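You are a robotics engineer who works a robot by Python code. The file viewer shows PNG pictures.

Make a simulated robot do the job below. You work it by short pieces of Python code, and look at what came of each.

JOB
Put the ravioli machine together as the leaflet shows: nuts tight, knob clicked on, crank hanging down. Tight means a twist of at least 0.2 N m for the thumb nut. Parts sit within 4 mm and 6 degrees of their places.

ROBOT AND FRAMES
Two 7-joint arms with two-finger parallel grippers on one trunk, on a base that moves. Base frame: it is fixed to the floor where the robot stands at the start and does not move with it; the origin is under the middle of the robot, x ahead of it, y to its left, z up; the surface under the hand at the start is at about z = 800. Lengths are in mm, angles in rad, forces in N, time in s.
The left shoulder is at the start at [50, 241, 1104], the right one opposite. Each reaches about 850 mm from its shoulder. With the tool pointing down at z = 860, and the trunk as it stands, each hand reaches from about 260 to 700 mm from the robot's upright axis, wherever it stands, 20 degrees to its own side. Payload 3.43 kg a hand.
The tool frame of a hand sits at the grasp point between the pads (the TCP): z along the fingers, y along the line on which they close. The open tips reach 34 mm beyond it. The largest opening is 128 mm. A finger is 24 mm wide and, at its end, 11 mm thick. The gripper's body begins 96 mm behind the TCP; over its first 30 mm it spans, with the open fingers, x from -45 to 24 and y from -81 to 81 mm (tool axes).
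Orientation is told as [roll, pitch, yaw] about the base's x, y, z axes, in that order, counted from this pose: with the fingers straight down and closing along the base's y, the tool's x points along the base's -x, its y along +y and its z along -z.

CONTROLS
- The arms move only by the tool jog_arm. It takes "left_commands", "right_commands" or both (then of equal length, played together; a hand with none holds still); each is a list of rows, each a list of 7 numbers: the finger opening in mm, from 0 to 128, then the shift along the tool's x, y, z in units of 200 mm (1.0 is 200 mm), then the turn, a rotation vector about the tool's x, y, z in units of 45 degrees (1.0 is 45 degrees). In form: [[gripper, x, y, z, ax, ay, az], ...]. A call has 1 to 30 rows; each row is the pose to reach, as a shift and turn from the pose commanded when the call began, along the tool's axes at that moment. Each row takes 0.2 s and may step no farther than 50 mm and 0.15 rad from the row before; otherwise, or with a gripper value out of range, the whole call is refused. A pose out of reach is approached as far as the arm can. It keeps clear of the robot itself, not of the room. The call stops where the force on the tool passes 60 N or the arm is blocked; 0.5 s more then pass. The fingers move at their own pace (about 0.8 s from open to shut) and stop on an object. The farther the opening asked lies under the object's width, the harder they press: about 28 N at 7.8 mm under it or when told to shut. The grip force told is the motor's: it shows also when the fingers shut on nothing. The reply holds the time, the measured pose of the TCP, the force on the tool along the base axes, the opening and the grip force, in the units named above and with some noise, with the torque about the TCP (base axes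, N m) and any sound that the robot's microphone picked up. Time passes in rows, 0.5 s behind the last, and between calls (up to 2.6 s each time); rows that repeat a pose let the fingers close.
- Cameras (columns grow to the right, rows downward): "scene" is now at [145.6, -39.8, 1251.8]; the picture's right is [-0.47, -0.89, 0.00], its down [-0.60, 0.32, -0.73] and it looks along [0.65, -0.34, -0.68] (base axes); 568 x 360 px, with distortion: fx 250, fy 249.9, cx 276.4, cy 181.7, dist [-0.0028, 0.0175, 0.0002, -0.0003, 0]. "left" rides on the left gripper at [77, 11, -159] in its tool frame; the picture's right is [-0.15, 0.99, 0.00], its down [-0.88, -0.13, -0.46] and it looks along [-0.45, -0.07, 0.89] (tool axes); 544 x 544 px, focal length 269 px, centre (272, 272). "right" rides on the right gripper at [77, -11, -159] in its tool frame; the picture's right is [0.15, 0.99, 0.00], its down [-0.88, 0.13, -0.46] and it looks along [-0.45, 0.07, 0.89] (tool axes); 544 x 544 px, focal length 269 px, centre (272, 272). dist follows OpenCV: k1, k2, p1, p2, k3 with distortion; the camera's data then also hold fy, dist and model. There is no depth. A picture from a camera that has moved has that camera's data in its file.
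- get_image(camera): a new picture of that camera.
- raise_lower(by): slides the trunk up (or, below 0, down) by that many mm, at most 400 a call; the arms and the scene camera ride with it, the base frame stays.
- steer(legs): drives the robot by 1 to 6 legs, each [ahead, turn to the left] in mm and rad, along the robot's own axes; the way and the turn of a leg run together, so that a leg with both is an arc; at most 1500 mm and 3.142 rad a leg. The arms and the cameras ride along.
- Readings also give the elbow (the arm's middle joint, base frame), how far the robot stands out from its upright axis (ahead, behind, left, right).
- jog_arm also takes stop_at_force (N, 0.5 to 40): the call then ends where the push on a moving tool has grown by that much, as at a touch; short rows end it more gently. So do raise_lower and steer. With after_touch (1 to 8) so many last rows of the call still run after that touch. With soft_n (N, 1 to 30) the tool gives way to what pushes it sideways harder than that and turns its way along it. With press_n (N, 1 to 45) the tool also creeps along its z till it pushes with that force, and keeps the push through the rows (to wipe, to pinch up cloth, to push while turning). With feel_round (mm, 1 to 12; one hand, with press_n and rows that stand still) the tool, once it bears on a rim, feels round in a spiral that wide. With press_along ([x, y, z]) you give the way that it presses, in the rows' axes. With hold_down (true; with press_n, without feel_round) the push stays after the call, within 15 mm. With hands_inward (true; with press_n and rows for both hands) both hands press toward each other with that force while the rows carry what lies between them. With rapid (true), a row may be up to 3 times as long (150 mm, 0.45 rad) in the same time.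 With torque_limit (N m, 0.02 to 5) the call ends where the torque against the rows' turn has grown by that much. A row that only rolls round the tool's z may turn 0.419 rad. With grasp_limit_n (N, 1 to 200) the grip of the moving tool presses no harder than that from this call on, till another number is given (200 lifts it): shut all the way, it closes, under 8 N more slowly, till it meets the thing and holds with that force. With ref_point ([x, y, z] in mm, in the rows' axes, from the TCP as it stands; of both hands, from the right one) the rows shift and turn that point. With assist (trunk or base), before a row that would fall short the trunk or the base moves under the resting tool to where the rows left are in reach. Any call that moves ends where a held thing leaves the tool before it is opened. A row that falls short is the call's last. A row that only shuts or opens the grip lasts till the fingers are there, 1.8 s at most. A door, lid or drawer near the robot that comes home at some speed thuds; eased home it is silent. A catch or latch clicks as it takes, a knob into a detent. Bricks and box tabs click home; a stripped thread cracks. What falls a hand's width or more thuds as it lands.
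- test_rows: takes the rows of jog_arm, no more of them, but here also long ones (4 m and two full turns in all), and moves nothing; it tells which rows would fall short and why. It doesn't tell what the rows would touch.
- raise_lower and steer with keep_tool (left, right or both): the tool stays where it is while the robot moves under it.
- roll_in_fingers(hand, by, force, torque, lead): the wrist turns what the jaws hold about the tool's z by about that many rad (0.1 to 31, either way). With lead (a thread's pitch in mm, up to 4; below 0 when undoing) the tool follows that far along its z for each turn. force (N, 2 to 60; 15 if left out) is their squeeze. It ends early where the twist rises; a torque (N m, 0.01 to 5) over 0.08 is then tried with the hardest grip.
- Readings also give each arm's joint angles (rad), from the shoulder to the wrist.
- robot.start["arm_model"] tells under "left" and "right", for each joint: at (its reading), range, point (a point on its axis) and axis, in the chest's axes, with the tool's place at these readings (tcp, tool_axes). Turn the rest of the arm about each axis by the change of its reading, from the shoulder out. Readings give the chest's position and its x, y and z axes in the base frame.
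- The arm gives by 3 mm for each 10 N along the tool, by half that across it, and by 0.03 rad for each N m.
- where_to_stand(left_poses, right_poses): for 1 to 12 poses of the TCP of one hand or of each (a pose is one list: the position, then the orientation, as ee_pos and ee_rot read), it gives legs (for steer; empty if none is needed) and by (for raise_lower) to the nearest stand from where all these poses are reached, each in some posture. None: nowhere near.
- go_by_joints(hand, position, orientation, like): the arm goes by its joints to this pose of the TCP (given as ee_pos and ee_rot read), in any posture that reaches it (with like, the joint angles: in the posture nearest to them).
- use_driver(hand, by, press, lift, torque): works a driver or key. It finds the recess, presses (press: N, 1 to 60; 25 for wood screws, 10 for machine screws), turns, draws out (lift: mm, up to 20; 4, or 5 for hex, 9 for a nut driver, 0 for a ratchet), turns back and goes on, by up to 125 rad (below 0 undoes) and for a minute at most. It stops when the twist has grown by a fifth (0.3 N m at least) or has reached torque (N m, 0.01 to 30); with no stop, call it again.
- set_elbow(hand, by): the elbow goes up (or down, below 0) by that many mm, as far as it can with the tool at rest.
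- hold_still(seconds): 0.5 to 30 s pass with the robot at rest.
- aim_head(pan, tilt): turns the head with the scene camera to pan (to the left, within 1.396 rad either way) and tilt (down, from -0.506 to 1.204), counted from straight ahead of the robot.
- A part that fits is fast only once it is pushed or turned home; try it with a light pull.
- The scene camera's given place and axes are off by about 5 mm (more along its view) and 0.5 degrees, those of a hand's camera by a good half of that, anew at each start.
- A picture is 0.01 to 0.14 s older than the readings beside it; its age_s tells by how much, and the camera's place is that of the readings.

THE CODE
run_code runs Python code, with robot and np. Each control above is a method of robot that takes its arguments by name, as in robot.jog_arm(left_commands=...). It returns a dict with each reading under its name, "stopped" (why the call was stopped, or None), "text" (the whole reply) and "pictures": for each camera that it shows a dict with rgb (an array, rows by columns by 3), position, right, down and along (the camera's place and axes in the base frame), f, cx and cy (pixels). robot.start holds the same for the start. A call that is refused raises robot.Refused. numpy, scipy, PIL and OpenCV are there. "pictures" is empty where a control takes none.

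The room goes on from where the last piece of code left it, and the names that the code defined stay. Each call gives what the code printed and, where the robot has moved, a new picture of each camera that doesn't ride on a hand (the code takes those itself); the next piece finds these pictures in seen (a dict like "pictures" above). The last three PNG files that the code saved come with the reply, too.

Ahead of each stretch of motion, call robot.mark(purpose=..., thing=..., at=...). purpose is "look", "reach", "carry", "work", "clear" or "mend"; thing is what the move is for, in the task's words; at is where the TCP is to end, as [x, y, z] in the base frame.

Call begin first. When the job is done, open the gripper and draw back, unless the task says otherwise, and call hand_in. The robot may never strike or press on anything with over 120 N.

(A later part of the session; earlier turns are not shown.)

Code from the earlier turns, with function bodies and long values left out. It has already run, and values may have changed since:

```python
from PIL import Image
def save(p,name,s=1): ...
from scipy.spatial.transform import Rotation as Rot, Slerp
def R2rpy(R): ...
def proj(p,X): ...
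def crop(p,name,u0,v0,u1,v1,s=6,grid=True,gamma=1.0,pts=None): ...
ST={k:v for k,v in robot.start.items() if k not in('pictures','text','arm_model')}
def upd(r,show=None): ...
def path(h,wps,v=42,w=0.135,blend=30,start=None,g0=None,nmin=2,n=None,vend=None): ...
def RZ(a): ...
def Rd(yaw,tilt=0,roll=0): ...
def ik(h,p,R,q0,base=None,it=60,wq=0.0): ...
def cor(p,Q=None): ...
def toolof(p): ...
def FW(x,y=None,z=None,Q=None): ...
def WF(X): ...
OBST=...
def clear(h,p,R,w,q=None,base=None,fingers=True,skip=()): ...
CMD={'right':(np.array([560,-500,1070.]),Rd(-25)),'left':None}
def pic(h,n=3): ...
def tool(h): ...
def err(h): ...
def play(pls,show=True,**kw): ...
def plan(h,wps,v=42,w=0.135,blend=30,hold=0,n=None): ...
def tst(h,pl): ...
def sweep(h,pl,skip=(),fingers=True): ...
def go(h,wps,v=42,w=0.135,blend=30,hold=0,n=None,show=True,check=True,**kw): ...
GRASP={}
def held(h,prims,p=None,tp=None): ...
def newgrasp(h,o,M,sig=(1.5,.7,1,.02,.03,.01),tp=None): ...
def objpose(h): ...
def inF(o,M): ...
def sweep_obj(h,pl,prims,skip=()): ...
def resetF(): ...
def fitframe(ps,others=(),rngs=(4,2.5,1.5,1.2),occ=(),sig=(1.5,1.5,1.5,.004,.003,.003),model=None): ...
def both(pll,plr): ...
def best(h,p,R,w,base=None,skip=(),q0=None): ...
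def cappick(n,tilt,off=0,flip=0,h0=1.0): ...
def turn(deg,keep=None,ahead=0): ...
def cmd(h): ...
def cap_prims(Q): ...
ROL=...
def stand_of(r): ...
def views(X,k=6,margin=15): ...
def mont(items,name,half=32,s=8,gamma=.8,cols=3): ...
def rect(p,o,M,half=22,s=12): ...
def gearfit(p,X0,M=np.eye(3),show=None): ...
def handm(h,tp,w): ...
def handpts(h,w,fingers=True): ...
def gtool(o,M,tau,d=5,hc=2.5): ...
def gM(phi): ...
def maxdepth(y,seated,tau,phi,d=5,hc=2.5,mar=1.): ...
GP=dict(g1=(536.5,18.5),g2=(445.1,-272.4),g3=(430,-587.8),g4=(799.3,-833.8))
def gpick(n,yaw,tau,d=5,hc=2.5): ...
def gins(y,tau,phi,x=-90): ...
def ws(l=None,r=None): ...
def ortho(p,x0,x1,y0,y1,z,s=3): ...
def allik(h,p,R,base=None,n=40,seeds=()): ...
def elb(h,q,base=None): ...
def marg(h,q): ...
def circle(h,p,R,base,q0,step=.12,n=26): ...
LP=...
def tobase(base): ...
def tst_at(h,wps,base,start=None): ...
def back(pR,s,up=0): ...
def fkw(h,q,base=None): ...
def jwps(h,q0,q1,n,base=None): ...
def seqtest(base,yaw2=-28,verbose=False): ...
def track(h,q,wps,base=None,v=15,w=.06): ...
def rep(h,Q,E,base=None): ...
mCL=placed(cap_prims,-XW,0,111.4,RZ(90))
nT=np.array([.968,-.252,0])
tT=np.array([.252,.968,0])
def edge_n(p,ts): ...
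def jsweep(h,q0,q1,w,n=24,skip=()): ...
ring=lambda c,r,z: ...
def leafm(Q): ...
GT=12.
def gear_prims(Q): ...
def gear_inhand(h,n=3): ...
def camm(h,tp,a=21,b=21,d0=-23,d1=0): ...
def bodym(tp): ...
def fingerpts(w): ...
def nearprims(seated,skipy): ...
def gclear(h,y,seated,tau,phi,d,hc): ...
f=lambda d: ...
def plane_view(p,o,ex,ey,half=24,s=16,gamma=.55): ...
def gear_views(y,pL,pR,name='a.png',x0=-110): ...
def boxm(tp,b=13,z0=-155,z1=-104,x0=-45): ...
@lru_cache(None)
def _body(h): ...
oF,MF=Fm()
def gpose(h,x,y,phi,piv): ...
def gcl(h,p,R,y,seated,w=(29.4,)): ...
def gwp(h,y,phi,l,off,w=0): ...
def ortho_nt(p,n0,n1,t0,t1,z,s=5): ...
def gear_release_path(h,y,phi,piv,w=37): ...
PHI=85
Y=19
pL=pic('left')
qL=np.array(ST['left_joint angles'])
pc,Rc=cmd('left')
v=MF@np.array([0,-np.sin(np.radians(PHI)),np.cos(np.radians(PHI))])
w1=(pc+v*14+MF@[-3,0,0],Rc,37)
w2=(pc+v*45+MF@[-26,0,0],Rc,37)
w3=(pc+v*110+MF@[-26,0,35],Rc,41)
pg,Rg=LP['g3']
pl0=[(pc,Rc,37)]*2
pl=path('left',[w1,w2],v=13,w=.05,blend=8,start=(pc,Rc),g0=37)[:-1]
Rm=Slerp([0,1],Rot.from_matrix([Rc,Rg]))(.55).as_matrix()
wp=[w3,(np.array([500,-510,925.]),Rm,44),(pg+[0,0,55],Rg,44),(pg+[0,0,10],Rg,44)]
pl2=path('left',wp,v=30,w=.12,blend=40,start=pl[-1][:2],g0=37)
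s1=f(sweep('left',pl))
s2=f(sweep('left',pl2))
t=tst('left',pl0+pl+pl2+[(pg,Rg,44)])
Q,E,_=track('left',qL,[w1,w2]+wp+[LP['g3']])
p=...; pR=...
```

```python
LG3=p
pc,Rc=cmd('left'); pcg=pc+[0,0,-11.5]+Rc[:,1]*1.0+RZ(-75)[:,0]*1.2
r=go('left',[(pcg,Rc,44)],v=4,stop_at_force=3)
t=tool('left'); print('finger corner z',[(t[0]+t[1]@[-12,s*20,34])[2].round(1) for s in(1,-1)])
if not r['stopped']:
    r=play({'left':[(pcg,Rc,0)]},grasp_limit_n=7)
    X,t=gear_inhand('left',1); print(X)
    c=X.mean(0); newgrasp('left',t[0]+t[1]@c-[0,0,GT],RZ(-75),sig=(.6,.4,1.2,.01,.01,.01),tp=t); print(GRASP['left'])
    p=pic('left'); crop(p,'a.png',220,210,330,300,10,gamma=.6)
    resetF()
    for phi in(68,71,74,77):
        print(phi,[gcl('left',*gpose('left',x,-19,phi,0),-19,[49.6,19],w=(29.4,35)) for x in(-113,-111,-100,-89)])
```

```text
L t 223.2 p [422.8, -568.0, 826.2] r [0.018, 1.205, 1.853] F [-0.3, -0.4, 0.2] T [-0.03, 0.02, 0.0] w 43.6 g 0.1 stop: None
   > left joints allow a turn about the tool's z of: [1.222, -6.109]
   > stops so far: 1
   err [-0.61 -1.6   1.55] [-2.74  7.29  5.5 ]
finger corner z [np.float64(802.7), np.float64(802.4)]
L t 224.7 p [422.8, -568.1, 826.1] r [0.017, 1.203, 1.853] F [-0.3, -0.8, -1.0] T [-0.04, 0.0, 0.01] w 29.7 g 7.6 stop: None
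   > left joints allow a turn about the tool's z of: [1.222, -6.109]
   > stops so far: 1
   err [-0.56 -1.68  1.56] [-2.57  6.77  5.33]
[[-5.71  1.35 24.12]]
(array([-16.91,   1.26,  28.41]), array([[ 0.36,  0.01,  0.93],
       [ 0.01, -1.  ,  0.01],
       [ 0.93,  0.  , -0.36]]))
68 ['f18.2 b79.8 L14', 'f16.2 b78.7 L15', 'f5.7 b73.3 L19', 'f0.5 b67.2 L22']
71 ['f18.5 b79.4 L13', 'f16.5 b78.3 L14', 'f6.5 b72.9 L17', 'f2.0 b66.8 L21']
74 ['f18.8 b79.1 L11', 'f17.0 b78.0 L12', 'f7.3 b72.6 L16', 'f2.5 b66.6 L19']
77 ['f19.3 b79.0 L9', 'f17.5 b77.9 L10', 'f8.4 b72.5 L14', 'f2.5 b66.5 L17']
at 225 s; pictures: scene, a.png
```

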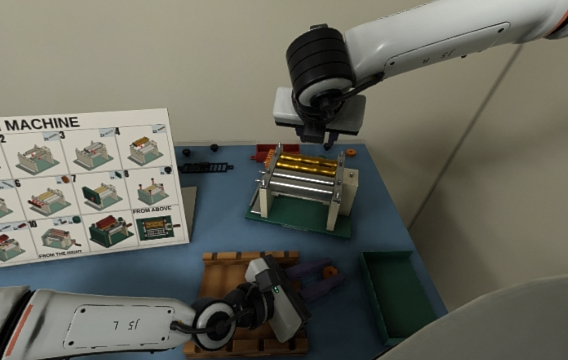

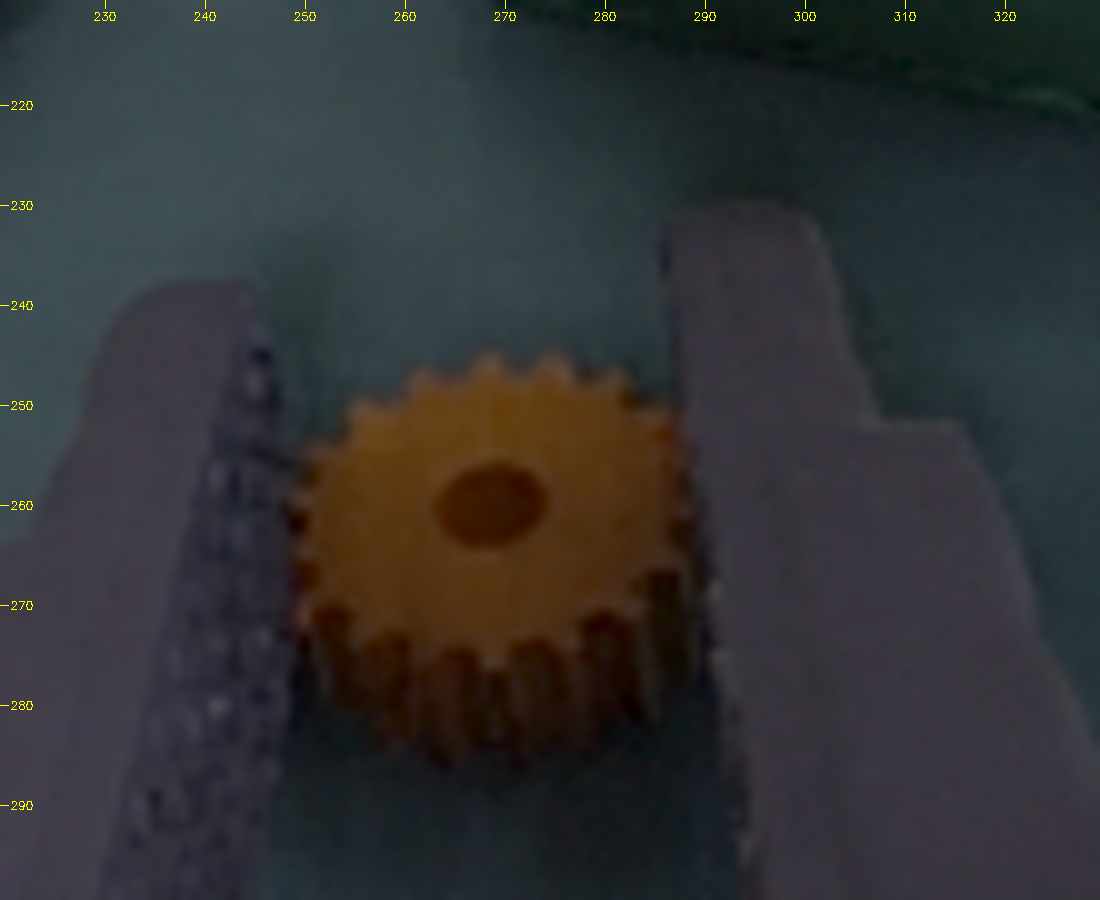

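```python
PHI=72; Y=-19; t_,M_=GRASP['left']; GRASP['left']=(np.array([t_[0],.6,t_[2]]),M_)
st=gpose('left',-112,Y,PHI,0); st=(st[0]+MF@[0,0.3,-.6],st[1]); pc,Rc=cmd('left')
Rm=Slerp([0,1],Rot.from_matrix([Rc,st[1]]))(.45).as_matrix(); v=MF@np.array([0,-np.sin(np.radians(PHI)),np.cos(np.radians(PHI))])
wp=[(pc+[0,0,55],Rc,0),(np.array([490,-515,920.]),Rm,0),(st[0]+MF@[-2,-85,40],st[1],0),(st[0]+MF@[-2,-15,18],st[1],0),(*st,0)]
pl=plan('left',wp,v=28,w=.12,blend=40,hold=1); sw=f(sweep('left',pl)); so=f(sweep_obj('left',pl,gear_prims)); t=tst('left',pl); print(len(pl),sw,so,t)
print([clear('left',p,R,30)['leaflet'] for p,R,g in pl])
Q,E,_=track('left',np.array(ST['left_joint angles']),wp); print(rep('left',Q,E))
if 'every row' in t and min(sw.values())>4 and min(so.values())>3.5 and sw['leaflet']>9:
    robot.mark(purpose='carry',thing='third gear',at=[float(x) for x in gpose('left',-89,Y,PHI,0)[0]])
    r=play({'left':pl},grasp_limit_n=28)
    pL=pic('left'); pR=pic('right'); gear_views(Y,pL,pR); print(inF(*objpose('left'))[0],ST['left_joint angles'])
```

```text
24 {'leaflet': 12.4, 'frame': 25.6, 'table': 8.0, 'r2': 7.7, 'r1': 13.3, 'r3': 25.8, 'capL': 23.9, 'rack': 12.1, 'gears': 19.0, 'cover': 44.7} {'frame': 22.7, 'table': 5.3, 'r2': 8.1, 'r1': 6.7, 'r3': 18.2, 'capL': 19.9, 'rack': 41.9, 'gears': 12.3} every row is in reach
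[176.2, 183.9, 189.9, 185.7, 178.6, 173.1, 168.8, 160.7, 152.4, 143.5, 134.1, 124.7, 116.4, 108.7, 102.3, 97.2, 93.2, 88.9, 77.0, 59.0, 36.8, 18.4, 12.4, 12.4]
end [ 1.29  0.15 -1.75  1.25  0.01 -0.05 -0.07] elb [ 353.  -63. 1068.] marg 0.37 maxstep 0.08 min|j6| 0.05 maxj2 0.41 err 0.0
L t 229.8 p [672.0, -463.9, 911.1] r [1.271, -0.12, -2.439] F [-0.6, -1.0, -0.3] T [-0.01, -0.03, 0.02] w 28.9 g 27.4 stop: None
   > left joints allow a turn about the tool's z of: [4.712, -5.236]
   > stops so far: 1
   err [-1.16 -1.84  1.2 ] [0.08 4.72 2.86]
[-109.87  -18.74  106.08] [1.285, 0.15, -1.742, 1.257, 0.019, -0.051, -0.093]
at 230 s; pictures: scene, a.png
```

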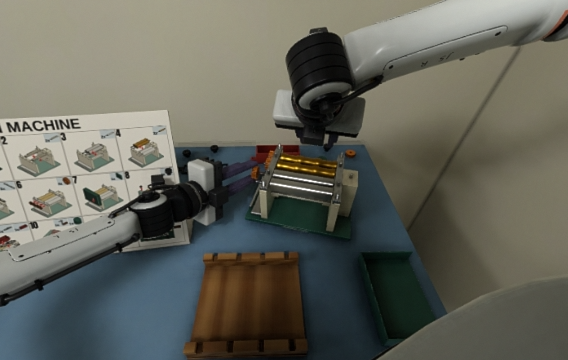

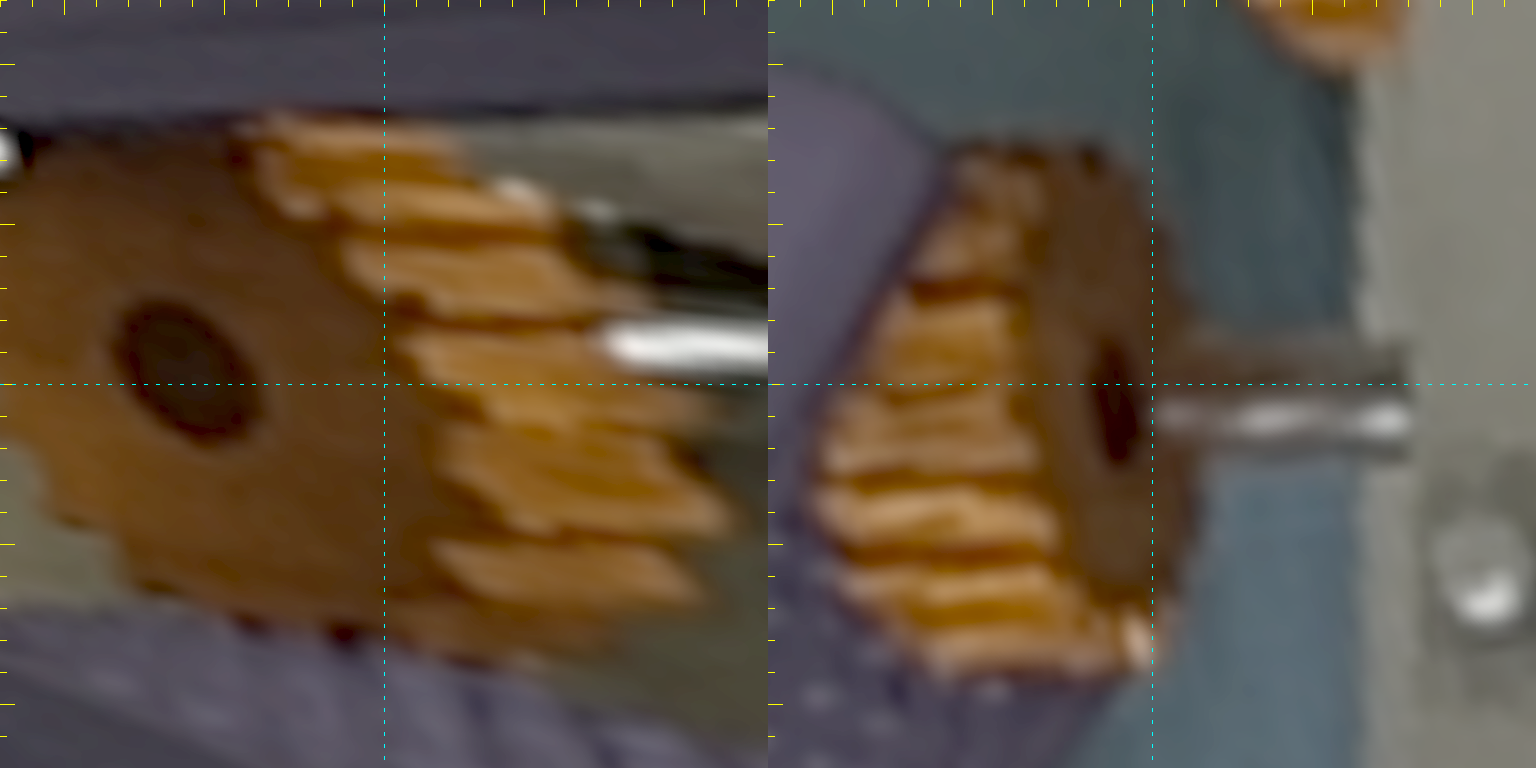

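```python
resetF(); Image.fromarray(plane_view(pL,FW(-100,Y,105.5),MF[:,0],MF[:,2],half=36,s=16,gamma=.45)[300:900]).save('a.png')
fitframe([pL],[mCL,*ROL,held('left',gear_prims,pL)],rngs=(2.5,1.5,1.2)); print(WF(objpose('left')[0]),WF(objpose('left')[0]+objpose('left')[1][:,2]*12)); resetF()
```

```text
frame shift [-0.25 -1.92 -1.42 -1.34 -2.53  0.  ] med res [(267, np.float64(0.24))]
[-111.63  -19.65  107.45] [-123.63  -19.7   107.42]
at 230 s; pictures: a.png
```

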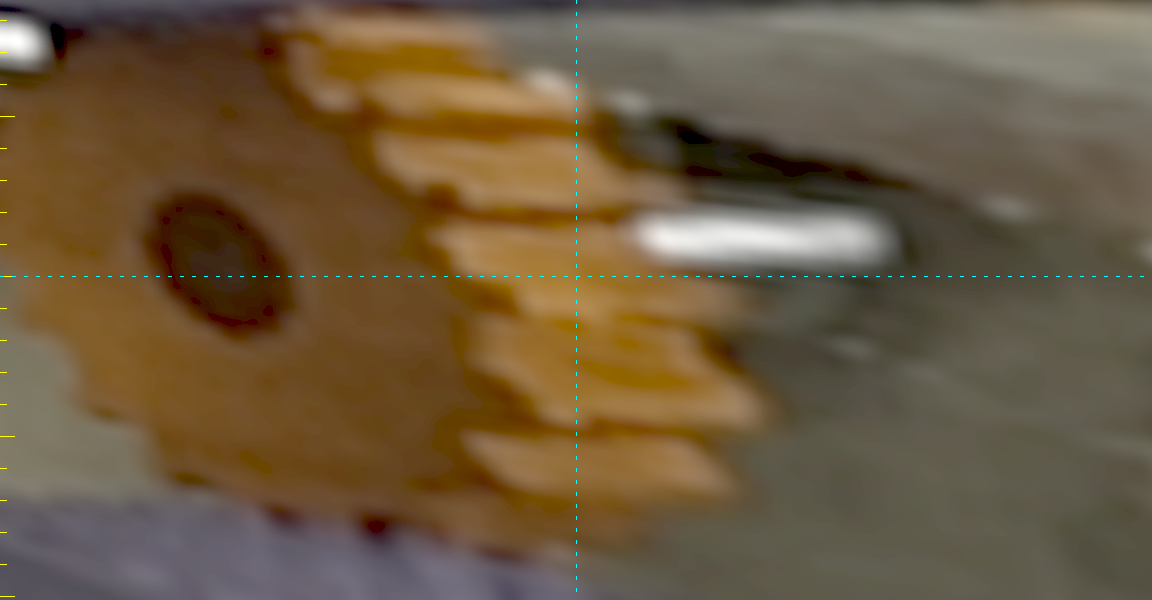

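```python
robot.mark(purpose='work',thing='third gear',at=[float(x) for x in gpose('left',-89,Y,PHI,0)[0]])
pc,Rc=cmd('left')
r=go('left',[(pc+MF@[1.,0.1,.4],Rc,0),(pc+MF@[25,0.1,.4],Rc,0)],v=2.5,blend=1,stop_at_force=6)
pL=pic('left'); pR=pic('right'); gear_views(Y,pL,pR,x0=-100); print(inF(*objpose('left'))[0],np.array(ST['left_contact_force'])@MF)
```

```text
L t 232.3 p [661.7, -483.9, 912.2] r [1.27, -0.117, -2.437] F [0.0, 1.6, 0.5] T [0.0, 0.05, 0.05] w 28.9 g 27.6 stop: None
   > left joints allow a turn about the tool's z of: [4.712, -5.236]
   > stops so far: 1
   err [-0.06 -0.38  1.39] [0.4  3.59 4.24]
[-86.72 -18.37 106.66] [-1.39 -0.8   0.5 ]
at 232 s; pictures: scene, a.png
```

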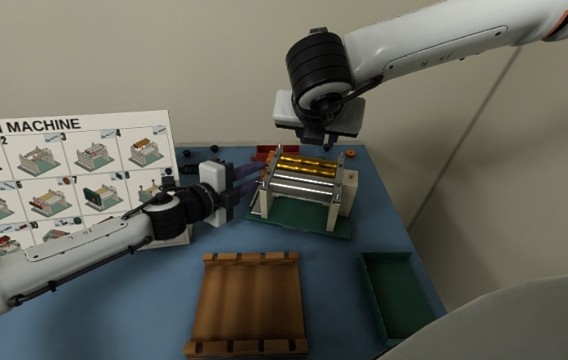

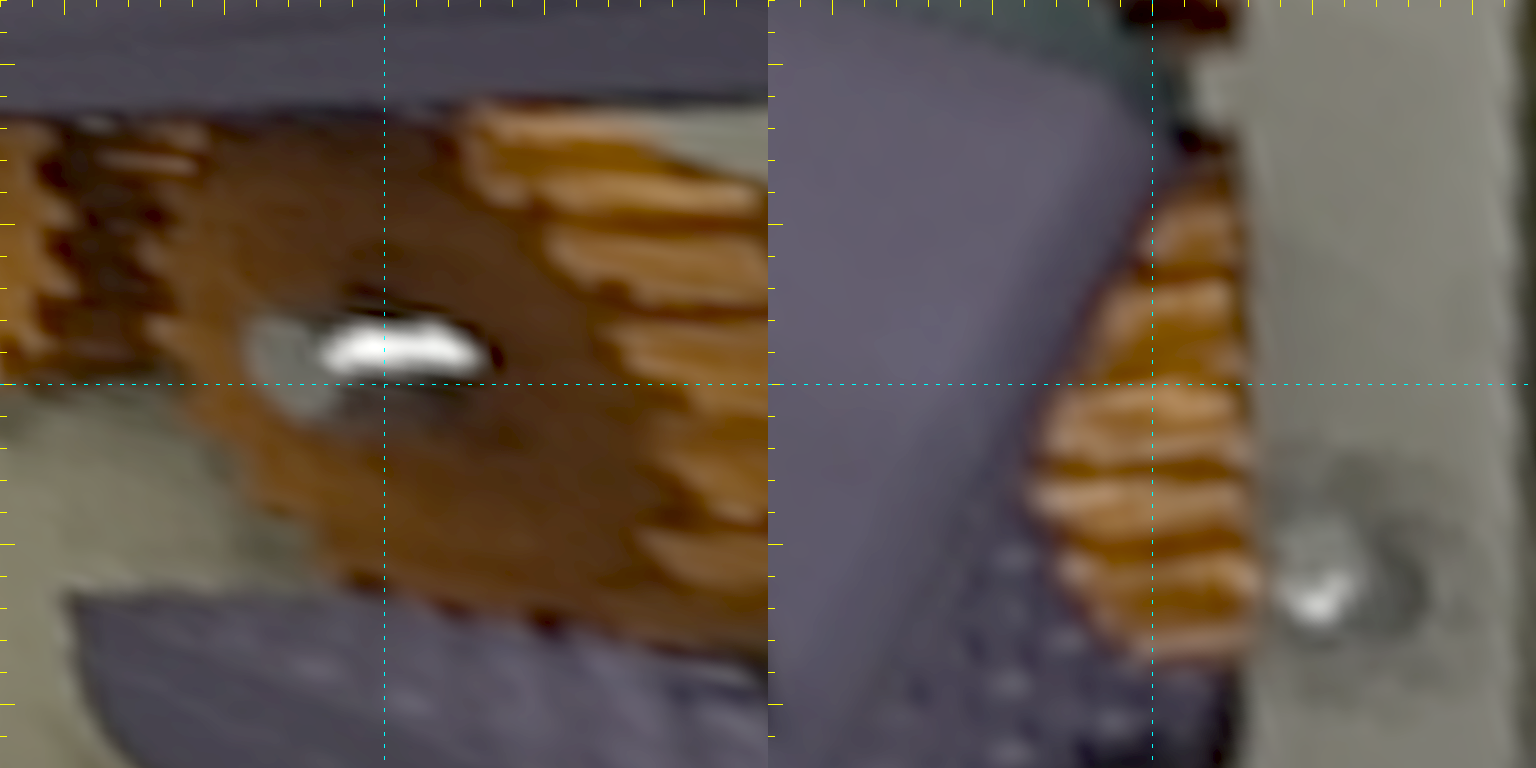

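```python
SEATED=[49.6,19,-19]; GP['g4']=(799.3,-834.6)
OBST['knob']=lambda Q:(np.zeros(3),np.eye(3),[('c',2,785,-715,18,800,830),('c',2,848,-769,13,800,822)])
qR=np.array(ST['right_joint angles']); print(qR)
for yaw in(-5,5,15):
    G=gpick('g4',yaw,68,6,2.5); pr,Rr=cmd('right')
    wp=[(np.array([700,-790,980.]),Slerp([0,1],Rot.from_matrix([Rr,G[1]]))(.6).as_matrix()),(G[0]+[0,0,60],G[1]),G]
    Q,E,_=track('right',qR,wp); print(yaw,f(clear('right',*G,44,Q[-1])),rep('right',Q,E))
    I=gins(-49.6,68,60,-112); Rm=Slerp([0,1],Rot.from_matrix([G[1],I[1]]))
    wp2=[(G[0]+[-10,0,90],G[1]),(np.array([680,-700,990.]),Rm(.4).as_matrix()),(np.array([600,-520,985.]),Rm(.9).as_matrix()),back(I,25,15),I]
    Q2,E,_=track('right',Q[-1],wp2); print('    ',f(clear('right',*I,30,Q2[-1])),rep('right',Q2,E))
```

```text
[ 2.28  0.85 -2.21  2.17 -1.94  1.52  1.97]
-5 {'frame': 33.4, 'table': 2.5, 'capR': 35.4, 'cover': 43.7, 'knob': 33.1} end [ 0.14  0.79 -0.06  1.35 -2.82  0.37  0.51] elb [ 262. -827.  946.] marg 0.04 maxstep 1.22 min|j6| 0.37 maxj2 1.46 err 3.0
     {'leaflet': 39.5, 'frame': 25.6, 'r2': 19.0, 'r1': 13.9, 'capL': 25.6, 'gears': 14.5} end [ 1.65 -0.04 -2.16  1.25 -2.    1.88  0.66] elb [ 464. -531. 1173.] marg 0.04 maxstep 0.30 min|j6| 0.38 maxj2 1.15 err 0.3
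5 {'frame': 36.7, 'table': 2.5, 'knob': 35.4} end [ 0.29  1.1  -0.56  1.25 -2.82  0.07  0.9 ] elb [ 280. -877. 1022.] marg 0.04 maxstep 1.03 min|j6| 0.07 maxj2 1.55 err 0.9
     {'leaflet': 39.5, 'frame': 25.6, 'r2': 19.0, 'r1': 13.9, 'capL': 25.6, 'gears': 14.5} end [ 1.64 -0.04 -2.15  1.25 -2.01  1.89  0.66] elb [ 464. -532. 1171.] marg 0.04 maxstep 0.34 min|j6| 0.07 maxj2 1.42 err 0.0
15 {'table': 2.5, 'knob': 39.2} end [ 0.63  1.2  -1.09  1.08 -2.75 -0.25  1.  ] elb [ 306. -883. 1062.] marg 0.04 maxstep 0.56 min|j6| 0.01 maxj2 1.62 err 0.1
     {'leaflet': 39.5, 'frame': 25.6, 'r2': 19.0, 'r1': 13.9, 'capL': 25.6, 'gears': 14.5} end [ 1.67 -0.05 -2.19  1.25 -1.96  1.86  0.67] elb [ 462. -527. 1178.] marg 0.04 maxstep 0.37 min|j6| 0.04 maxj2 1.51 err 0.0
at 232 s; pictures: none, as the robot has not moved
```

```python
for tau in(60,64,68):
    print(tau,[gclear('right',-49.6,[49.6,19,-19],tau,ph,5,2.5) for ph in(55,60,65)])
    for yaw in(-25,-18,-10,20):
        G=gpick('g4',yaw,tau,5,2.5)
        wp=[(np.array([700,-770,990.]),Slerp([0,1],Rot.from_matrix([Rr,G[1]]))(.4).as_matrix()),(G[0]+[0,0,60],G[1]),G]
        Q,E,_=track('right',qR,wp); print('  ',yaw,f(clear('right',*G,44,Q[-1])),rep('right',Q,E))
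```

```text
60 ['55: f-0.2 b98 L11 rk88', '60: f1.0 b97 L11 rk78', '65: f2.0 b97 L10 rk68']
   -25 {'frame': -21.4, 'table': 2.5, 'r2': 28.7, 'r3': 13.5, 'r4': 3.7, 'capR': -2.2, 'knob': 34.0} end [ 1.69  0.92 -2.53  1.37 -2.82  0.76  2.19] elb [ 409. -817. 1168.] marg 0.04 maxstep 0.09 min|j6| 0.76 maxj2 1.21 err 9.8
   -18 {'frame': -1.2, 'table': 2.5, 'r3': 35.9, 'r4': 25.8, 'capR': 13.3, 'knob': 32.4} end [ 0.9   1.16 -1.26  1.37 -2.82  0.67  1.4 ] elb [ 336. -869. 1077.] marg 0.04 maxstep 0.77 min|j6| 0.67 maxj2 1.25 err 21.7
   -10 {'frame': 22.2, 'table': 2.5, 'r4': 41.1, 'capR': 22.5, 'knob': 31.6} end [ 0.24  0.84 -0.17  1.38 -2.82  0.62  0.63] elb [ 282. -833.  963.] marg 0.04 maxstep 0.80 min|j6| 0.58 maxj2 1.30 err 0.1
   20 {'table': 2.5, 'knob': 39.6} end [ 0.91  1.22 -1.38  1.   -0.16  0.35 -1.55] elb [ 325. -880. 1086.] marg 0.04 maxstep 0.72 min|j6| 0.12 maxj2 1.47 err 0.0
64 ['55: f0.5 b96 L25 rk88', '60: f1.8 b95 L25 rk77', '65: f2.9 b95 L24 rk67']
   -25 {'frame': -32.8, 'table': 2.5, 'r2': 16.2, 'r1': 33.8, 'r3': 1.4, 'r4': -0.7, 'capR': -10.5, 'knob': 34.1} end [ 1.67  0.88 -2.53  1.36 -2.82  0.82  2.22] elb [ 417. -807. 1165.] marg 0.04 maxstep 0.07 min|j6| 0.82 maxj2 1.21 err 24.1
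   -18 {'frame': -6.3, 'table': 2.5, 'r2': 42.8, 'r3': 30.7, 'r4': 23.5, 'capR': 12.0, 'cover': -6.0, 'knob': 32.7} end [ 0.26  0.34  0.45  1.38 -2.82  0.71 -0.09] elb [ 278. -712.  884.] marg 0.04 maxstep 0.65 min|j6| 0.70 maxj2 1.26 err 64.8
   -10 {'frame': 22.2, 'table': 2.5, 'r4': 41.0, 'capR': 22.3, 'cover': -1.9, 'knob': 32.3} end [ 0.27  0.36  0.4   1.39 -2.82  0.67 -0.11] elb [ 283. -718.  888.] marg 0.04 maxstep 1.33 min|j6| 0.67 maxj2 1.35 err 1.9
   20 {'table': 2.5, 'knob': 41.1} end [ 1.42  1.15 -2.31  0.99 -2.16 -0.49  0.83] elb [ 357. -866. 1126.] marg 0.04 maxstep 0.33 min|j6| 0.03 maxj2 1.50 err 0.3
68 ['55: f1.2 b94 L39 rk88', '60: f2.6 b94 L39 rk77', '65: f3.7 b94 L38 rk66']
   -25 {'frame': -34.2, 'table': 2.5, 'r2': 5.9, 'r1': 23.8, 'r3': -14.9, 'r4': -12.5, 'capR': -26.7, 'knob': 34.2} end [ 1.64  0.83 -2.53  1.33 -2.82  0.89  2.26] elb [ 426. -795. 1159.] marg 0.04 maxstep 0.07 min|j6| 0.89 maxj2 1.21 err 37.5
   -18 {'frame': -40.7, 'table': 2.5, 'r2': -4.9, 'r1': -14.2, 'r3': 9.4, 'r4': 23.6, 'capR': -27.0, 'knob': 33.2} end [ 1.05 -0.28  1.71  1.4  -2.82  0.74 -1.66] elb [ 409. -504. 1006.] marg 0.04 maxstep 1.57 min|j6| 0.66 maxj2 1.26 err 105.0
   -10 {'frame': 22.2, 'table': 2.5, 'r4': 40.2, 'capR': 22.3, 'cover': -9.2, 'knob': 33.1} end [ 0.26  0.3   0.46  1.38 -2.78  0.58 -0.23] elb [ 277. -702.  881.] marg 0.04 maxstep 1.28 min|j6| 0.58 maxj2 1.39 err 25.6
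   20 {'table': 2.5, 'knob': 42.6} end [ 0.92  1.2  -1.54  0.97 -2.58 -0.43  0.95] elb [ 326. -878. 1082.] marg 0.04 maxstep 0.39 min|j6| 0.03 maxj2 1.51 err 0.1
at 232 s; pictures: none, as the robot has not moved
```

```python
qL=np.array(ST['left_joint angles']); pc,Rc=cmd('left'); v=MF@np.array([0,-np.sin(np.radians(PHI)),np.cos(np.radians(PHI))])
w1=(pc+v*14+MF@[-3,0,0],Rc,37); w2=(pc+v*50+MF@[-18,0,0],Rc,37)
parkL=(np.array([455,-110,950.]),Rd(160,-75))
w3=(pc+v*120+MF@[-20,0,0],Slerp([0,1],Rot.from_matrix([Rc,parkL[1]]))(.15).as_matrix(),37)
pl0=[(pc,Rc,37)]*2
pl=path('left',[w1,w2],v=13,w=.05,blend=8,start=(pc,Rc),g0=37)[:-1]
pl2=path('left',[w3,(*parkL,50)],v=34,w=.13,blend=50,start=pl[-1][:2],g0=37)
s1=f(sweep('left',pl)); s2=f(sweep('left',pl2)); t=tst('left',pl0+pl+pl2); print(s1,s2,len(pl),len(pl2),t)
Q,E,_=track('left',qL,[w1,w2,w3,parkL]); print(rep('left',Q,E))
G=gpick('g4',20,67,5.5,2.5); pre=back(G,10,35)
C=circle('right',*pre,None,[0.92,1.2,-1.54,0.97,-2.3,-0.43,0.7],step=.25,n=6)
for q in C: print(q.round(2),elb('right',q).round(0),round(marg('right',q),2),jsweep('right',qR,q,44,skip=('crank',)))
```

```text
{'leaflet': 23.5, 'frame': 1.2, 'r2': 13.8, 'r1': 5.9, 'r3': 20.9, 'capL': 2.3, 'gears': 2.8} {'frame': 18.4, 'r2': 44.0, 'r1': 16.4, 'capL': 20.9, 'gears': 35.3} 5 15 every row is in reach
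end [ 1.82  1.43 -2.52  2.41 -0.83 -0.55 -1.08] elb [  62.  160. 1158.] marg 0.04 maxstep 0.08 min|j6| 0.12 maxj2 1.43 err 0.0
[ 1.66  1.22 -2.52  1.13 -2.04 -0.51  0.72] [ 342. -879. 1154.] 0.04 {'frame': -1.7, 'wall': 53.3, 'table': 34.7, 'r2': 43.8, 'r1': 67.2, 'r3': 17.1, 'r4': -0.7, 'capR': 1.5, 'capL': -0.1, 'gears': 17.9, 'knob': 12.6}
[ 1.6   1.24 -2.42  1.13 -2.11 -0.48  0.75] [ 337. -882. 1149.] 0.14 {'frame': -1.5, 'wall': 52.7, 'table': 37.9, 'r2': 47.3, 'r1': 69.7, 'r3': 22.1, 'r4': 3.9, 'capR': 5.9, 'capL': -2.4, 'gears': 14.8, 'knob': 19.0}
[ 1.5   1.27 -2.25  1.13 -2.24 -0.44  0.81] [ 329. -886. 1140.] 0.31 {'frame': -1.6, 'wall': 50.7, 'table': 41.0, 'r2': 52.1, 'r1': 73.2, 'r3': 27.2, 'r4': 9.3, 'capR': 10.7, 'capL': 1.8, 'gears': 15.7, 'knob': 28.1}
[ 1.38  1.29 -2.08  1.13 -2.36 -0.41  0.88] [ 323. -890. 1132.] 0.49 {'frame': -0.7, 'wall': 49.0, 'table': 41.4, 'r2': 55.2, 'r1': 76.0, 'r3': 31.2, 'r4': 14.2, 'capR': 14.9, 'capL': 9.3, 'gears': 21.0, 'knob': 30.3}
[ 1.27  1.31 -1.91  1.13 -2.48 -0.39  0.94] [ 317. -892. 1124.] 0.39 {'frame': 9.1, 'wall': 46.8, 'table': 41.4, 'r2': 57.2, 'r1': 77.6, 'r3': 34.5, 'r4': 18.8, 'capR': 17.7, 'capL': 16.6, 'gears': 26.2, 'knob': 33.1}
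[ 1.15  1.32 -1.74  1.13 -2.6  -0.37  1.02] [ 313. -893. 1117.] 0.27 {'frame': 15.4, 'wall': 44.6, 'table': 41.4, 'r2': 58.9, 'r1': 78.6, 'r3': 37.8, 'r4': 25.0, 'capR': 19.3, 'capL': 19.5, 'gears': 32.6, 'knob': 36.8}
[ 1.03  1.32 -1.58  1.13 -2.72 -0.35  1.1 ] [ 308. -894. 1110.] 0.15 {'frame': 16.8, 'wall': 42.4, 'table': 41.4, 'r2': 60.6, 'r1': 79.6, 'r3': 41.7, 'r4': 29.6, 'capR': 21.6, 'capL': 20.7, 'gears': 39.3, 'knob': 40.2}
[ 0.93  1.32 -1.44  1.13 -2.82 -0.35  1.17] [ 305. -895. 1104.] 0.04 {'frame': 15.7, 'wall': 40.1, 'table': 41.4, 'r2': 62.2, 'r3': 44.6, 'r4': 33.3, 'capR': 24.0, 'capL': 25.0, 'gears': 39.9, 'knob': 43.0}
at 232 s; pictures: scene
```

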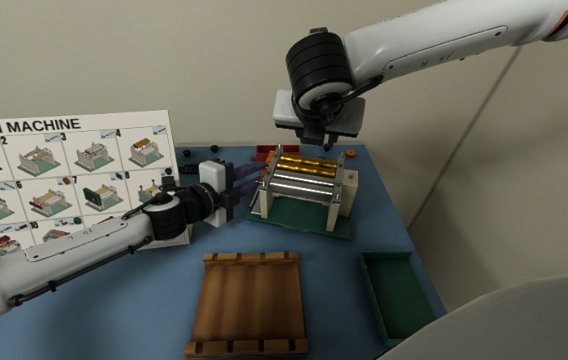

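```python
parkL=(np.array([490,-90,950.]),Rd(160,-68))
w3=(pc+v*120+MF@[-20,0,0],Slerp([0,1],Rot.from_matrix([Rc,parkL[1]]))(.15).as_matrix(),37)
pl2=path('left',[w3,(*parkL,50)],v=34,w=.13,blend=50,start=pl[-1][:2],g0=37)
Q,E,_=track('left',qL,[w1,w2,w3,parkL]); print(rep('left',Q,E),f(sweep('left',pl2)))
midR=(np.array([735,-835,955.]),Rd(178,-38))
wpR=[(np.array([670,-740,1015.]),Rd(165,-40),44),(*midR,44)]
Q,E,_=track('right',qR,wpR); print(rep('right',Q,E)); plR=plan('right',wpR,v=30,n=len(pl2)); print(f(sweep('right',plR)))
for s in([1.38,1.29,-2.08,1.13,-2.36,-0.41,0.88],[1.5,1.27,-2.25,1.13,-2.24,-0.44,0.81]):
    q1=ik('right',*pre,s)[0]; print(jsweep('right',Q[-1],q1,44,skip=('crank',))); print(np.array([w[0] for w in jwps('right',Q[-1],q1,6)]).round(0).tolist())
print(both(pl0+pl+pl2,plR))
```

```text
end [ 1.99  1.36 -2.53  2.31 -0.41 -0.4  -1.31] elb [  82.  160. 1176.] marg 0.04 maxstep 0.09 min|j6| 0.12 maxj2 1.36 err 0.0 {'frame': 18.3, 'r2': 43.8, 'r1': 16.4, 'capL': 20.8, 'gears': 35.2}
end [ 2.21  1.34 -2.41  1.51 -1.72  0.76  0.49] elb [ 303. -899. 1198.] marg 0.16 maxstep 0.09 min|j6| 0.76 maxj2 1.38 err 0.0
{}
{'wall': 27.7, 'table': 41.4, 'knob': 61.6}
[[763.0, -851.0, 946.0], [783.0, -862.0, 936.0], [794.0, -866.0, 924.0], [797.0, -864.0, 909.0], [789.0, -856.0, 890.0], [771.0, -845.0, 866.0]]
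{'wall': 30.6, 'table': 41.4, 'knob': 61.8}
[[761.0, -851.0, 943.0], [780.0, -861.0, 932.0], [791.0, -866.0, 919.0], [794.0, -864.0, 905.0], [787.0, -857.0, 887.0], [771.0, -845.0, 866.0]]
every row is in reach
at 232 s; pictures: scene
```

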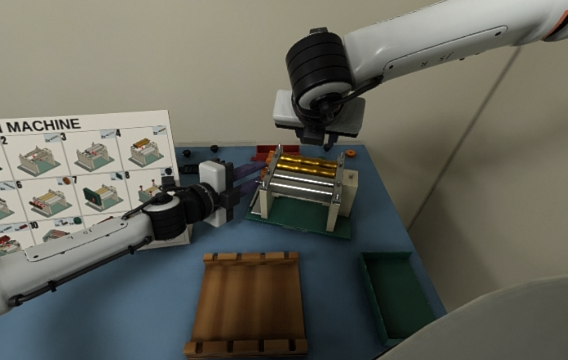

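```python
best_=None
for pk in[(np.array([510,-70,895.]),Rd(163,-80)),(np.array([530,-100,895.]),Rd(160,-80)),(np.array([530,-60,890.]),Rd(165,-80,-30)),(np.array([530,-60,890.]),Rd(165,-72))]:
    w3=(pc+v*110+MF@[-20,0,-10],Slerp([0,1],Rot.from_matrix([Rc,pk[1]]))(.15).as_matrix(),37)
    Q,E,_=track('left',qL,[w1,w2,w3,pk]); P2=path('left',[w3,(*pk,50)],v=34,w=.13,blend=50,start=pl[-1][:2],g0=37); sw=f(sweep('left',P2)); m=min(marg('left',q) for q in Q)
    print(rep('left',Q,E),sw)
    if min(sw.values())>10 and sw.get('leaflet',99)>25 and(best_ is None or m>best_[0]): best_=(m,pk,P2)
m,parkL,pl2=best_; plR=plan('right',wpR,v=30,n=len(pl2)); t=both(pl0+pl+pl2,plR); print(m,t)
if 'every row' in t:
    robot.mark(purpose='clear',thing='third gear',at=[float(x) for x in parkL[0]])
    r=play({'left':pl0+pl},grasp_limit_n=200,show=False); print(r['stopped'],ST['left_contact_force'])
    pR=pic('right'); crop(pR,'b.png',110,180,230,330,7,gamma=.6)
    if not r['stopped']:
        robot.mark(purpose='reach',thing='fourth gear',at=[float(x) for x in G[0]])
        r=play({'left':pl2,'right':plR}); print(ST['right_joint angles'],ST['left_joint angles'])
        p=pic('right'); save(p,'a.png',2); print(gearfit(p,(*GP['g4'],812)))
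```

```text
end [ 1.41  1.24 -2.25  2.07 -1.19 -0.68 -0.68] elb [ 120.  155. 1130.] marg 0.32 maxstep 0.08 min|j6| 0.12 maxj2 1.24 err 0.0 {'leaflet': 31.9, 'frame': 18.6, 'r2': 43.1, 'r1': 16.6, 'capL': 21.8, 'gears': 34.4}
end [ 1.4   1.14 -2.21  2.03 -1.14 -0.67 -0.7 ] elb [ 148.  148. 1124.] marg 0.36 maxstep 0.08 min|j6| 0.12 maxj2 1.14 err 0.0 {'leaflet': 26.9, 'frame': 18.5, 'r2': 43.1, 'r1': 16.6, 'capL': 21.7, 'gears': 34.4}
end [ 1.57  0.68 -2.53  2.12 -0.39 -1.6  -0.87] elb [ 273.   83. 1143.] marg 0.04 maxstep 0.08 min|j6| 0.12 maxj2 0.68 err 0.0 {'leaflet': 29.8, 'frame': 18.7, 'r2': 42.4, 'r1': 16.4, 'capL': 22.0, 'gears': 33.7}
end [ 1.63  1.18 -2.38  2.06 -0.88 -0.59 -0.83] elb [ 139.  152. 1153.] marg 0.19 maxstep 0.08 min|j6| 0.12 maxj2 1.18 err 0.0 {'leaflet': 27.7, 'frame': 18.5, 'r2': 43.1, 'r1': 16.9, 'capL': 21.7, 'gears': 34.4}
0.3596085675757421 every row is in reach
None [0.2, 1.3, 0.1]
L t 237.9 p [526.5, -100.2, 895.7] r [0.008, 1.394, 2.798] F [0.4, 0.8, 0.5] T [0.02, 0.0, -0.01] w 50.0 g 0.1 stop: None
R t 237.9 p [734.6, -836.6, 955.0] r [-0.004, 0.665, 3.102] F [-0.8, -0.3, -0.5] T [0.03, 0.03, -0.02] w 44.3 g 0.0 stop: None
   > left joints allow a turn about the tool's z of: [2.269, -6.283]
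   > right joints allow a turn about the tool's z of: [2.443, -3.491]
   > stops so far: 1
   err [-3.47 -1.79  1.09] [-1.12  1.54  1.26]
   err [-0.21  1.49  0.12] [ 3.74 -1.74 -1.65]
[2.035, 1.379, -2.162, 1.51, -1.758, 0.827, 0.468] [1.375, 1.173, -2.154, 2.054, -1.124, -0.637, -0.733]
(array([ 798.25, -831.27,  812.  ]), np.float64(3.88), array([14.4, 15.3, 16. ]), 4.4)
at 238 s; pictures: scene, b.png, a.png
```

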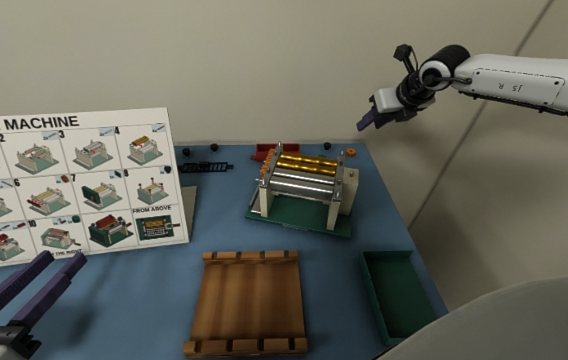

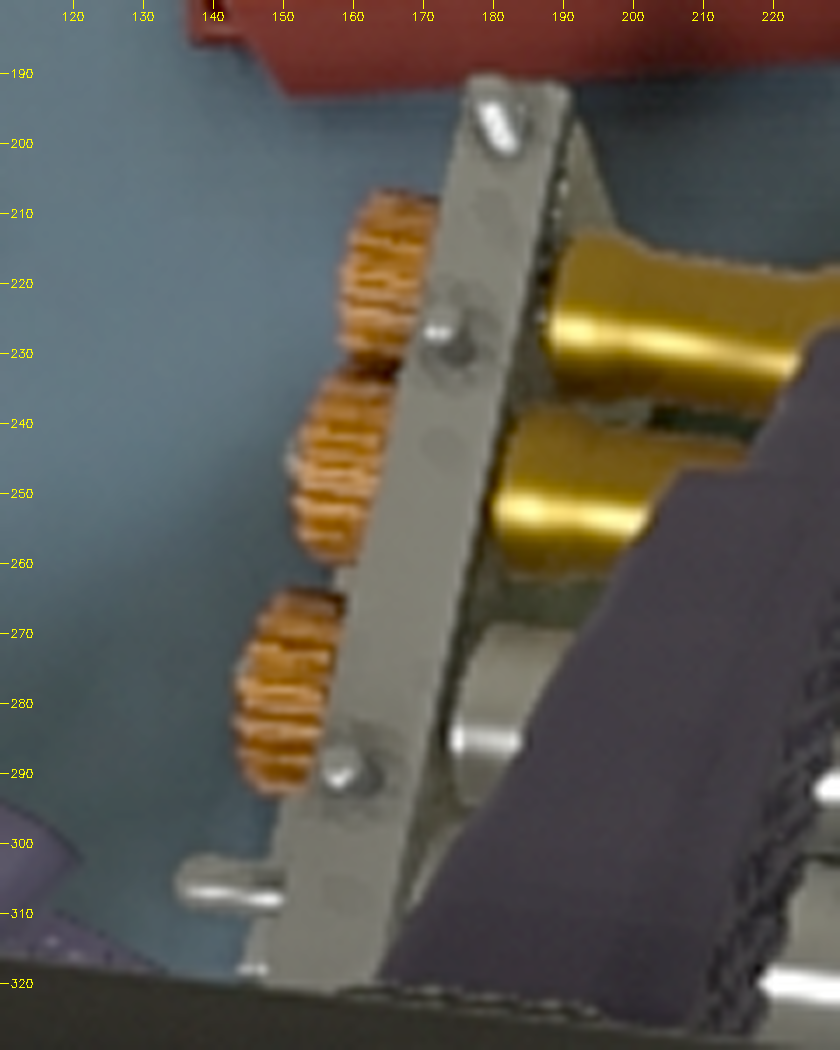

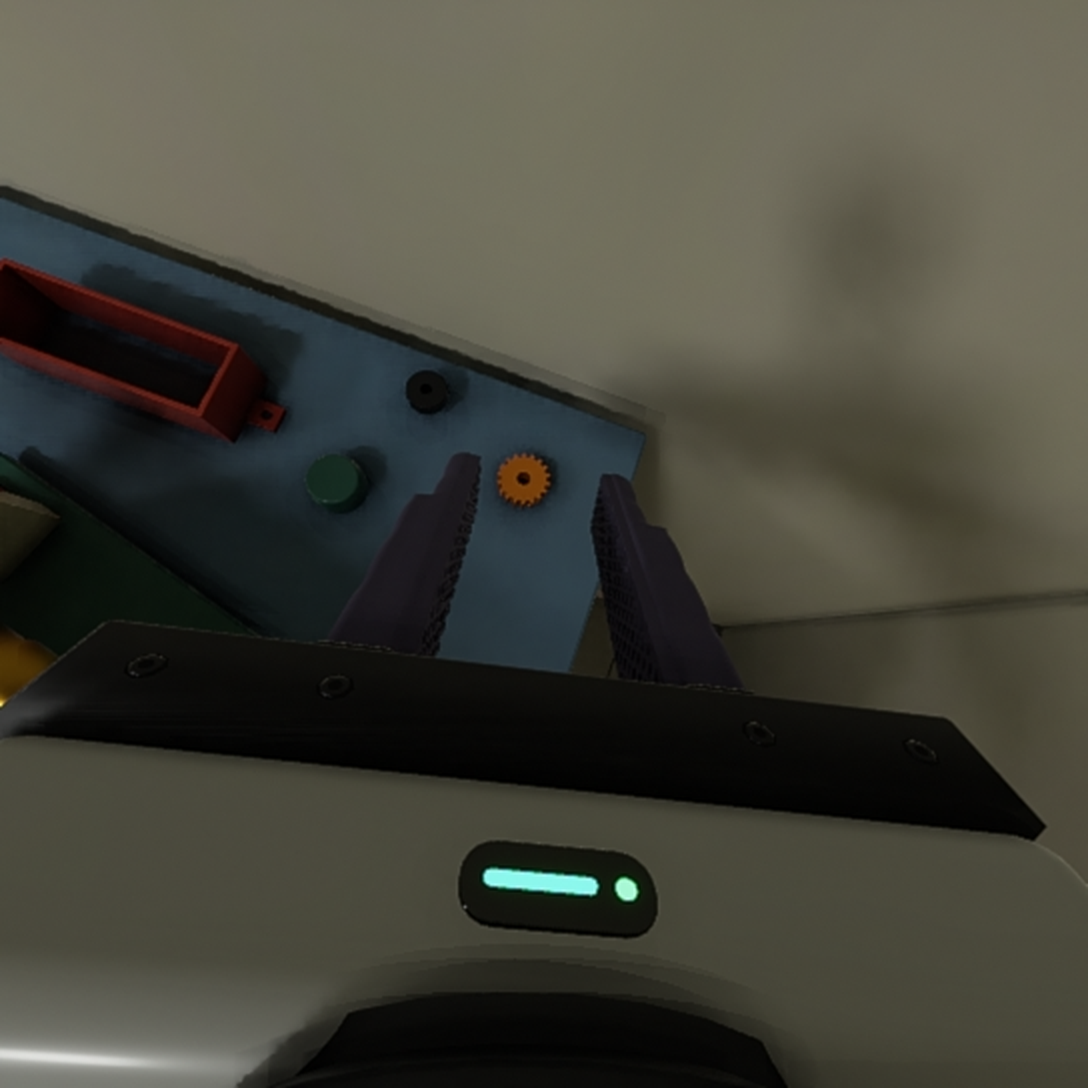

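```python
GP['g4']=(798.6,-832.6); G=gpick('g4',20,67,5.5,2.5); pre=back(G,4,18); qR=np.array(ST['right_joint angles'])
q1=ik('right',*pre,[1.42,1.27,-2.15,1.1,-2.3,-0.43,0.85])[0]; print(q1.round(2),jsweep('right',qR,q1,44,skip=('crank',)))
def gbj(h,pR_,q):
    r=robot.go_by_joints(hand=h,position=[float(x) for x in pR_[0]],orientation=[float(x) for x in R2rpy(pR_[1])],like=[float(x) for x in q]); upd(r,h); CMD[h]=(np.array(pR_[0],float),pR_[1]); e=err(h); print(ST[h+'_joint angles'],'err',e[0],e[1]*1000); return r
r=gbj('right',pre,q1)
p=pic('right'); g=gearfit(p,(*GP['g4'],812)); print(g); tpR=toolof(p); print('gear in tool',(g[0]-tpR[0])@tpR[1],'wanted',(np.array([*GP['g4'],812])-pre[0])@pre[1])
crop(p,'a.png',180,180,380,340,6,gamma=.7,pts=proj(cor(p),np.r_[ring(GP['g4'],16.4,812)]))
```

```text
[ 1.37  1.24 -2.13  1.07 -2.25 -0.45  0.81] {'frame': 72.5, 'wall': 25.3, 'table': 22.1, 'knob': 49.4}
R t 240.2 p [774.7, -841.3, 847.0] r [0.002, 1.166, -2.791] F [-0.4, -0.7, -0.3] T [-0.01, 0.01, -0.02] w 44.3 g 0.0 stop: None
   > stops so far: 1
[1.367, 1.236, -2.131, 1.068, -2.243, -0.452, 0.806] err [1.58 1.08 0.73] [-0.12  1.49 -1.86]
(array([ 799.14, -834.25,  812.  ]), np.float64(4.06), array([14.1, 15.2, 16.3]), 4.3)
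gear in tool [-23.34   2.19  34.83] wanted [-21.97  -0.    36.26]
at 240 s; pictures: scene, a.png
```

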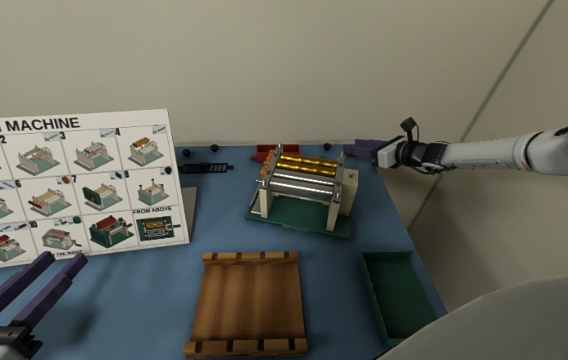

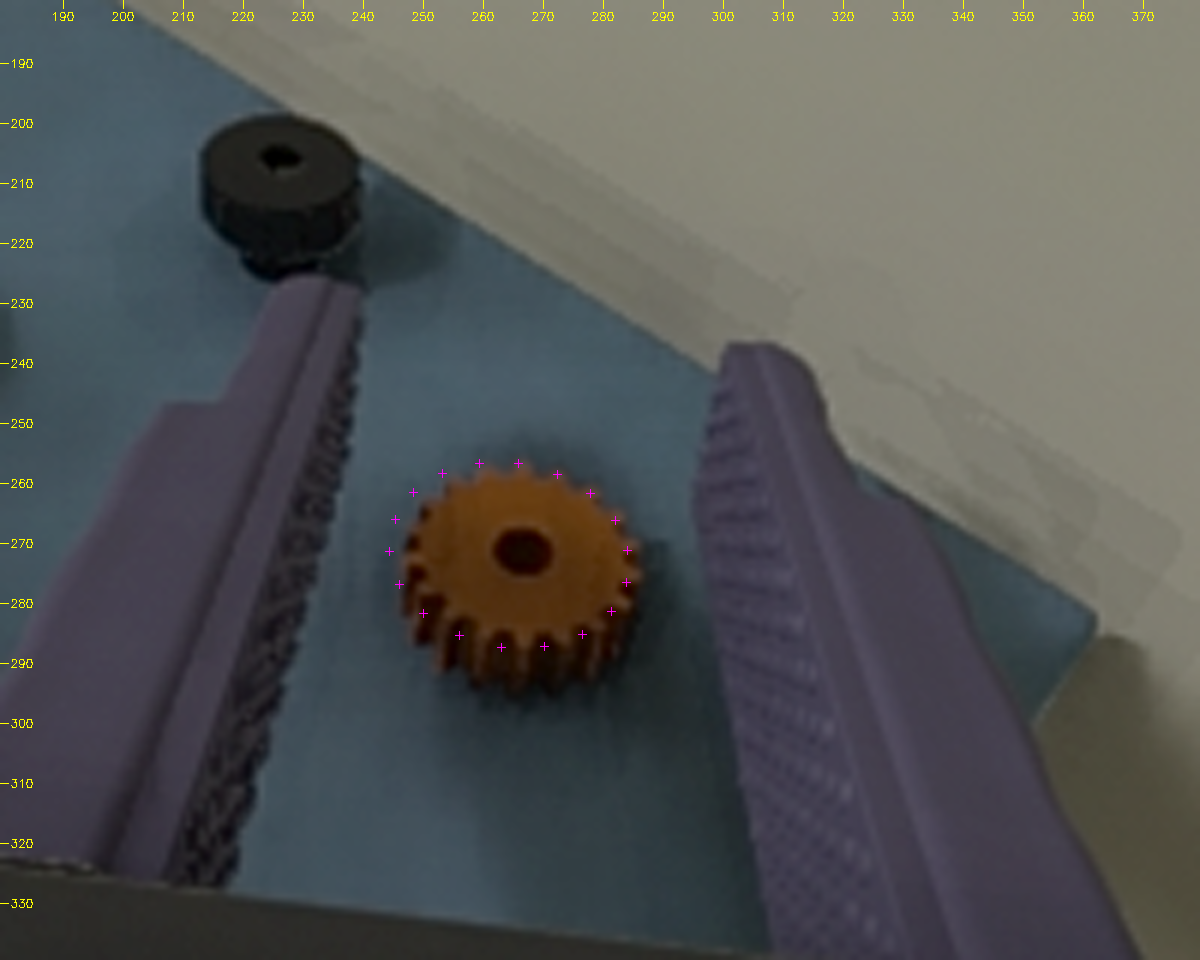

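```python
RG4=p; GP['g4']=tuple(g[0][:2]); G=gpick('g4',20,67,5.5,2.5); e=err('right')[0]; pcg=G[0]-e*[.8,.8,1.3]
r=go('right',[(pcg,G[1],44)],v=5,stop_at_force=3)
t=tool('right'); print('finger corner z',[(t[0]+t[1]@[-12,s*20,34])[2].round(1) for s in(1,-1)])
if not r['stopped']:
    r=play({'right':[(pcg,G[1],0)]},grasp_limit_n=7)
    X,t=gear_inhand('right',1); print(X)
    c=X.mean(0); newgrasp('right',t[0]+t[1]@c-[0,0,GT],RZ(20),sig=(.6,.4,1.2,.01,.01,.01),tp=t); print(GRASP['right'])
    p=pic('right'); crop(p,'a.png',210,210,320,300,10,gamma=.6)
    resetF()
    for phi in(55,58,61,64):
        print(phi,[gcl('right',*gpose('right',x,-49.6,phi,0),-49.6,[49.6,19,-19],w=(29.4,35)) for x in(-113,-100,-89)])
```

```text
R t 241.7 p [777.3, -841.0, 826.8] r [0.0, 1.166, -2.793] F [-0.2, -0.2, -0.5] T [0.02, 0.04, -0.02] w 44.3 g 0.1 stop: None
   > right joints allow a turn about the tool's z of: [2.269, -4.014]
   > stops so far: 1
   err [0.97 1.83 0.72] [ 0.63  1.82 -1.09]
finger corner z [np.float64(802.2), np.float64(802.3)]
R t 243.5 p [777.3, -840.9, 826.7] r [0.0, 1.166, -2.793] F [0.6, -0.9, 0.0] T [-0.02, -0.05, -0.01] w 28.7 g 6.4 stop: None
   > right joints allow a turn about the tool's z of: [2.269, -4.014]
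   > stops so far: 1
   err [0.95 1.93 0.61] [ 0.7   1.93 -1.18]
[[-5.28 -0.17 24.59]]
(array([-16.31,  -0.15,  29.3 ]), array([[ 0.39, -0.  ,  0.92],
       [-0.  , -1.  , -0.  ],
       [ 0.92, -0.  , -0.39]]))
55 ['f14.1 b107.2 L34', 'f4.0 b99.2 L39', 'f-0.0 b93.4 L42']
58 ['f14.4 b106.9 L35', 'f4.8 b98.9 L39', 'f0.6 b93.0 L42']
61 ['f14.7 b106.8 L34', 'f5.5 b98.7 L39', 'f1.2 b92.8 L42']
64 ['f15.0 b106.6 L34', 'f6.3 b98.6 L38', 'f1.9 b92.7 L42']
at 244 s; pictures: scene, a.png
```

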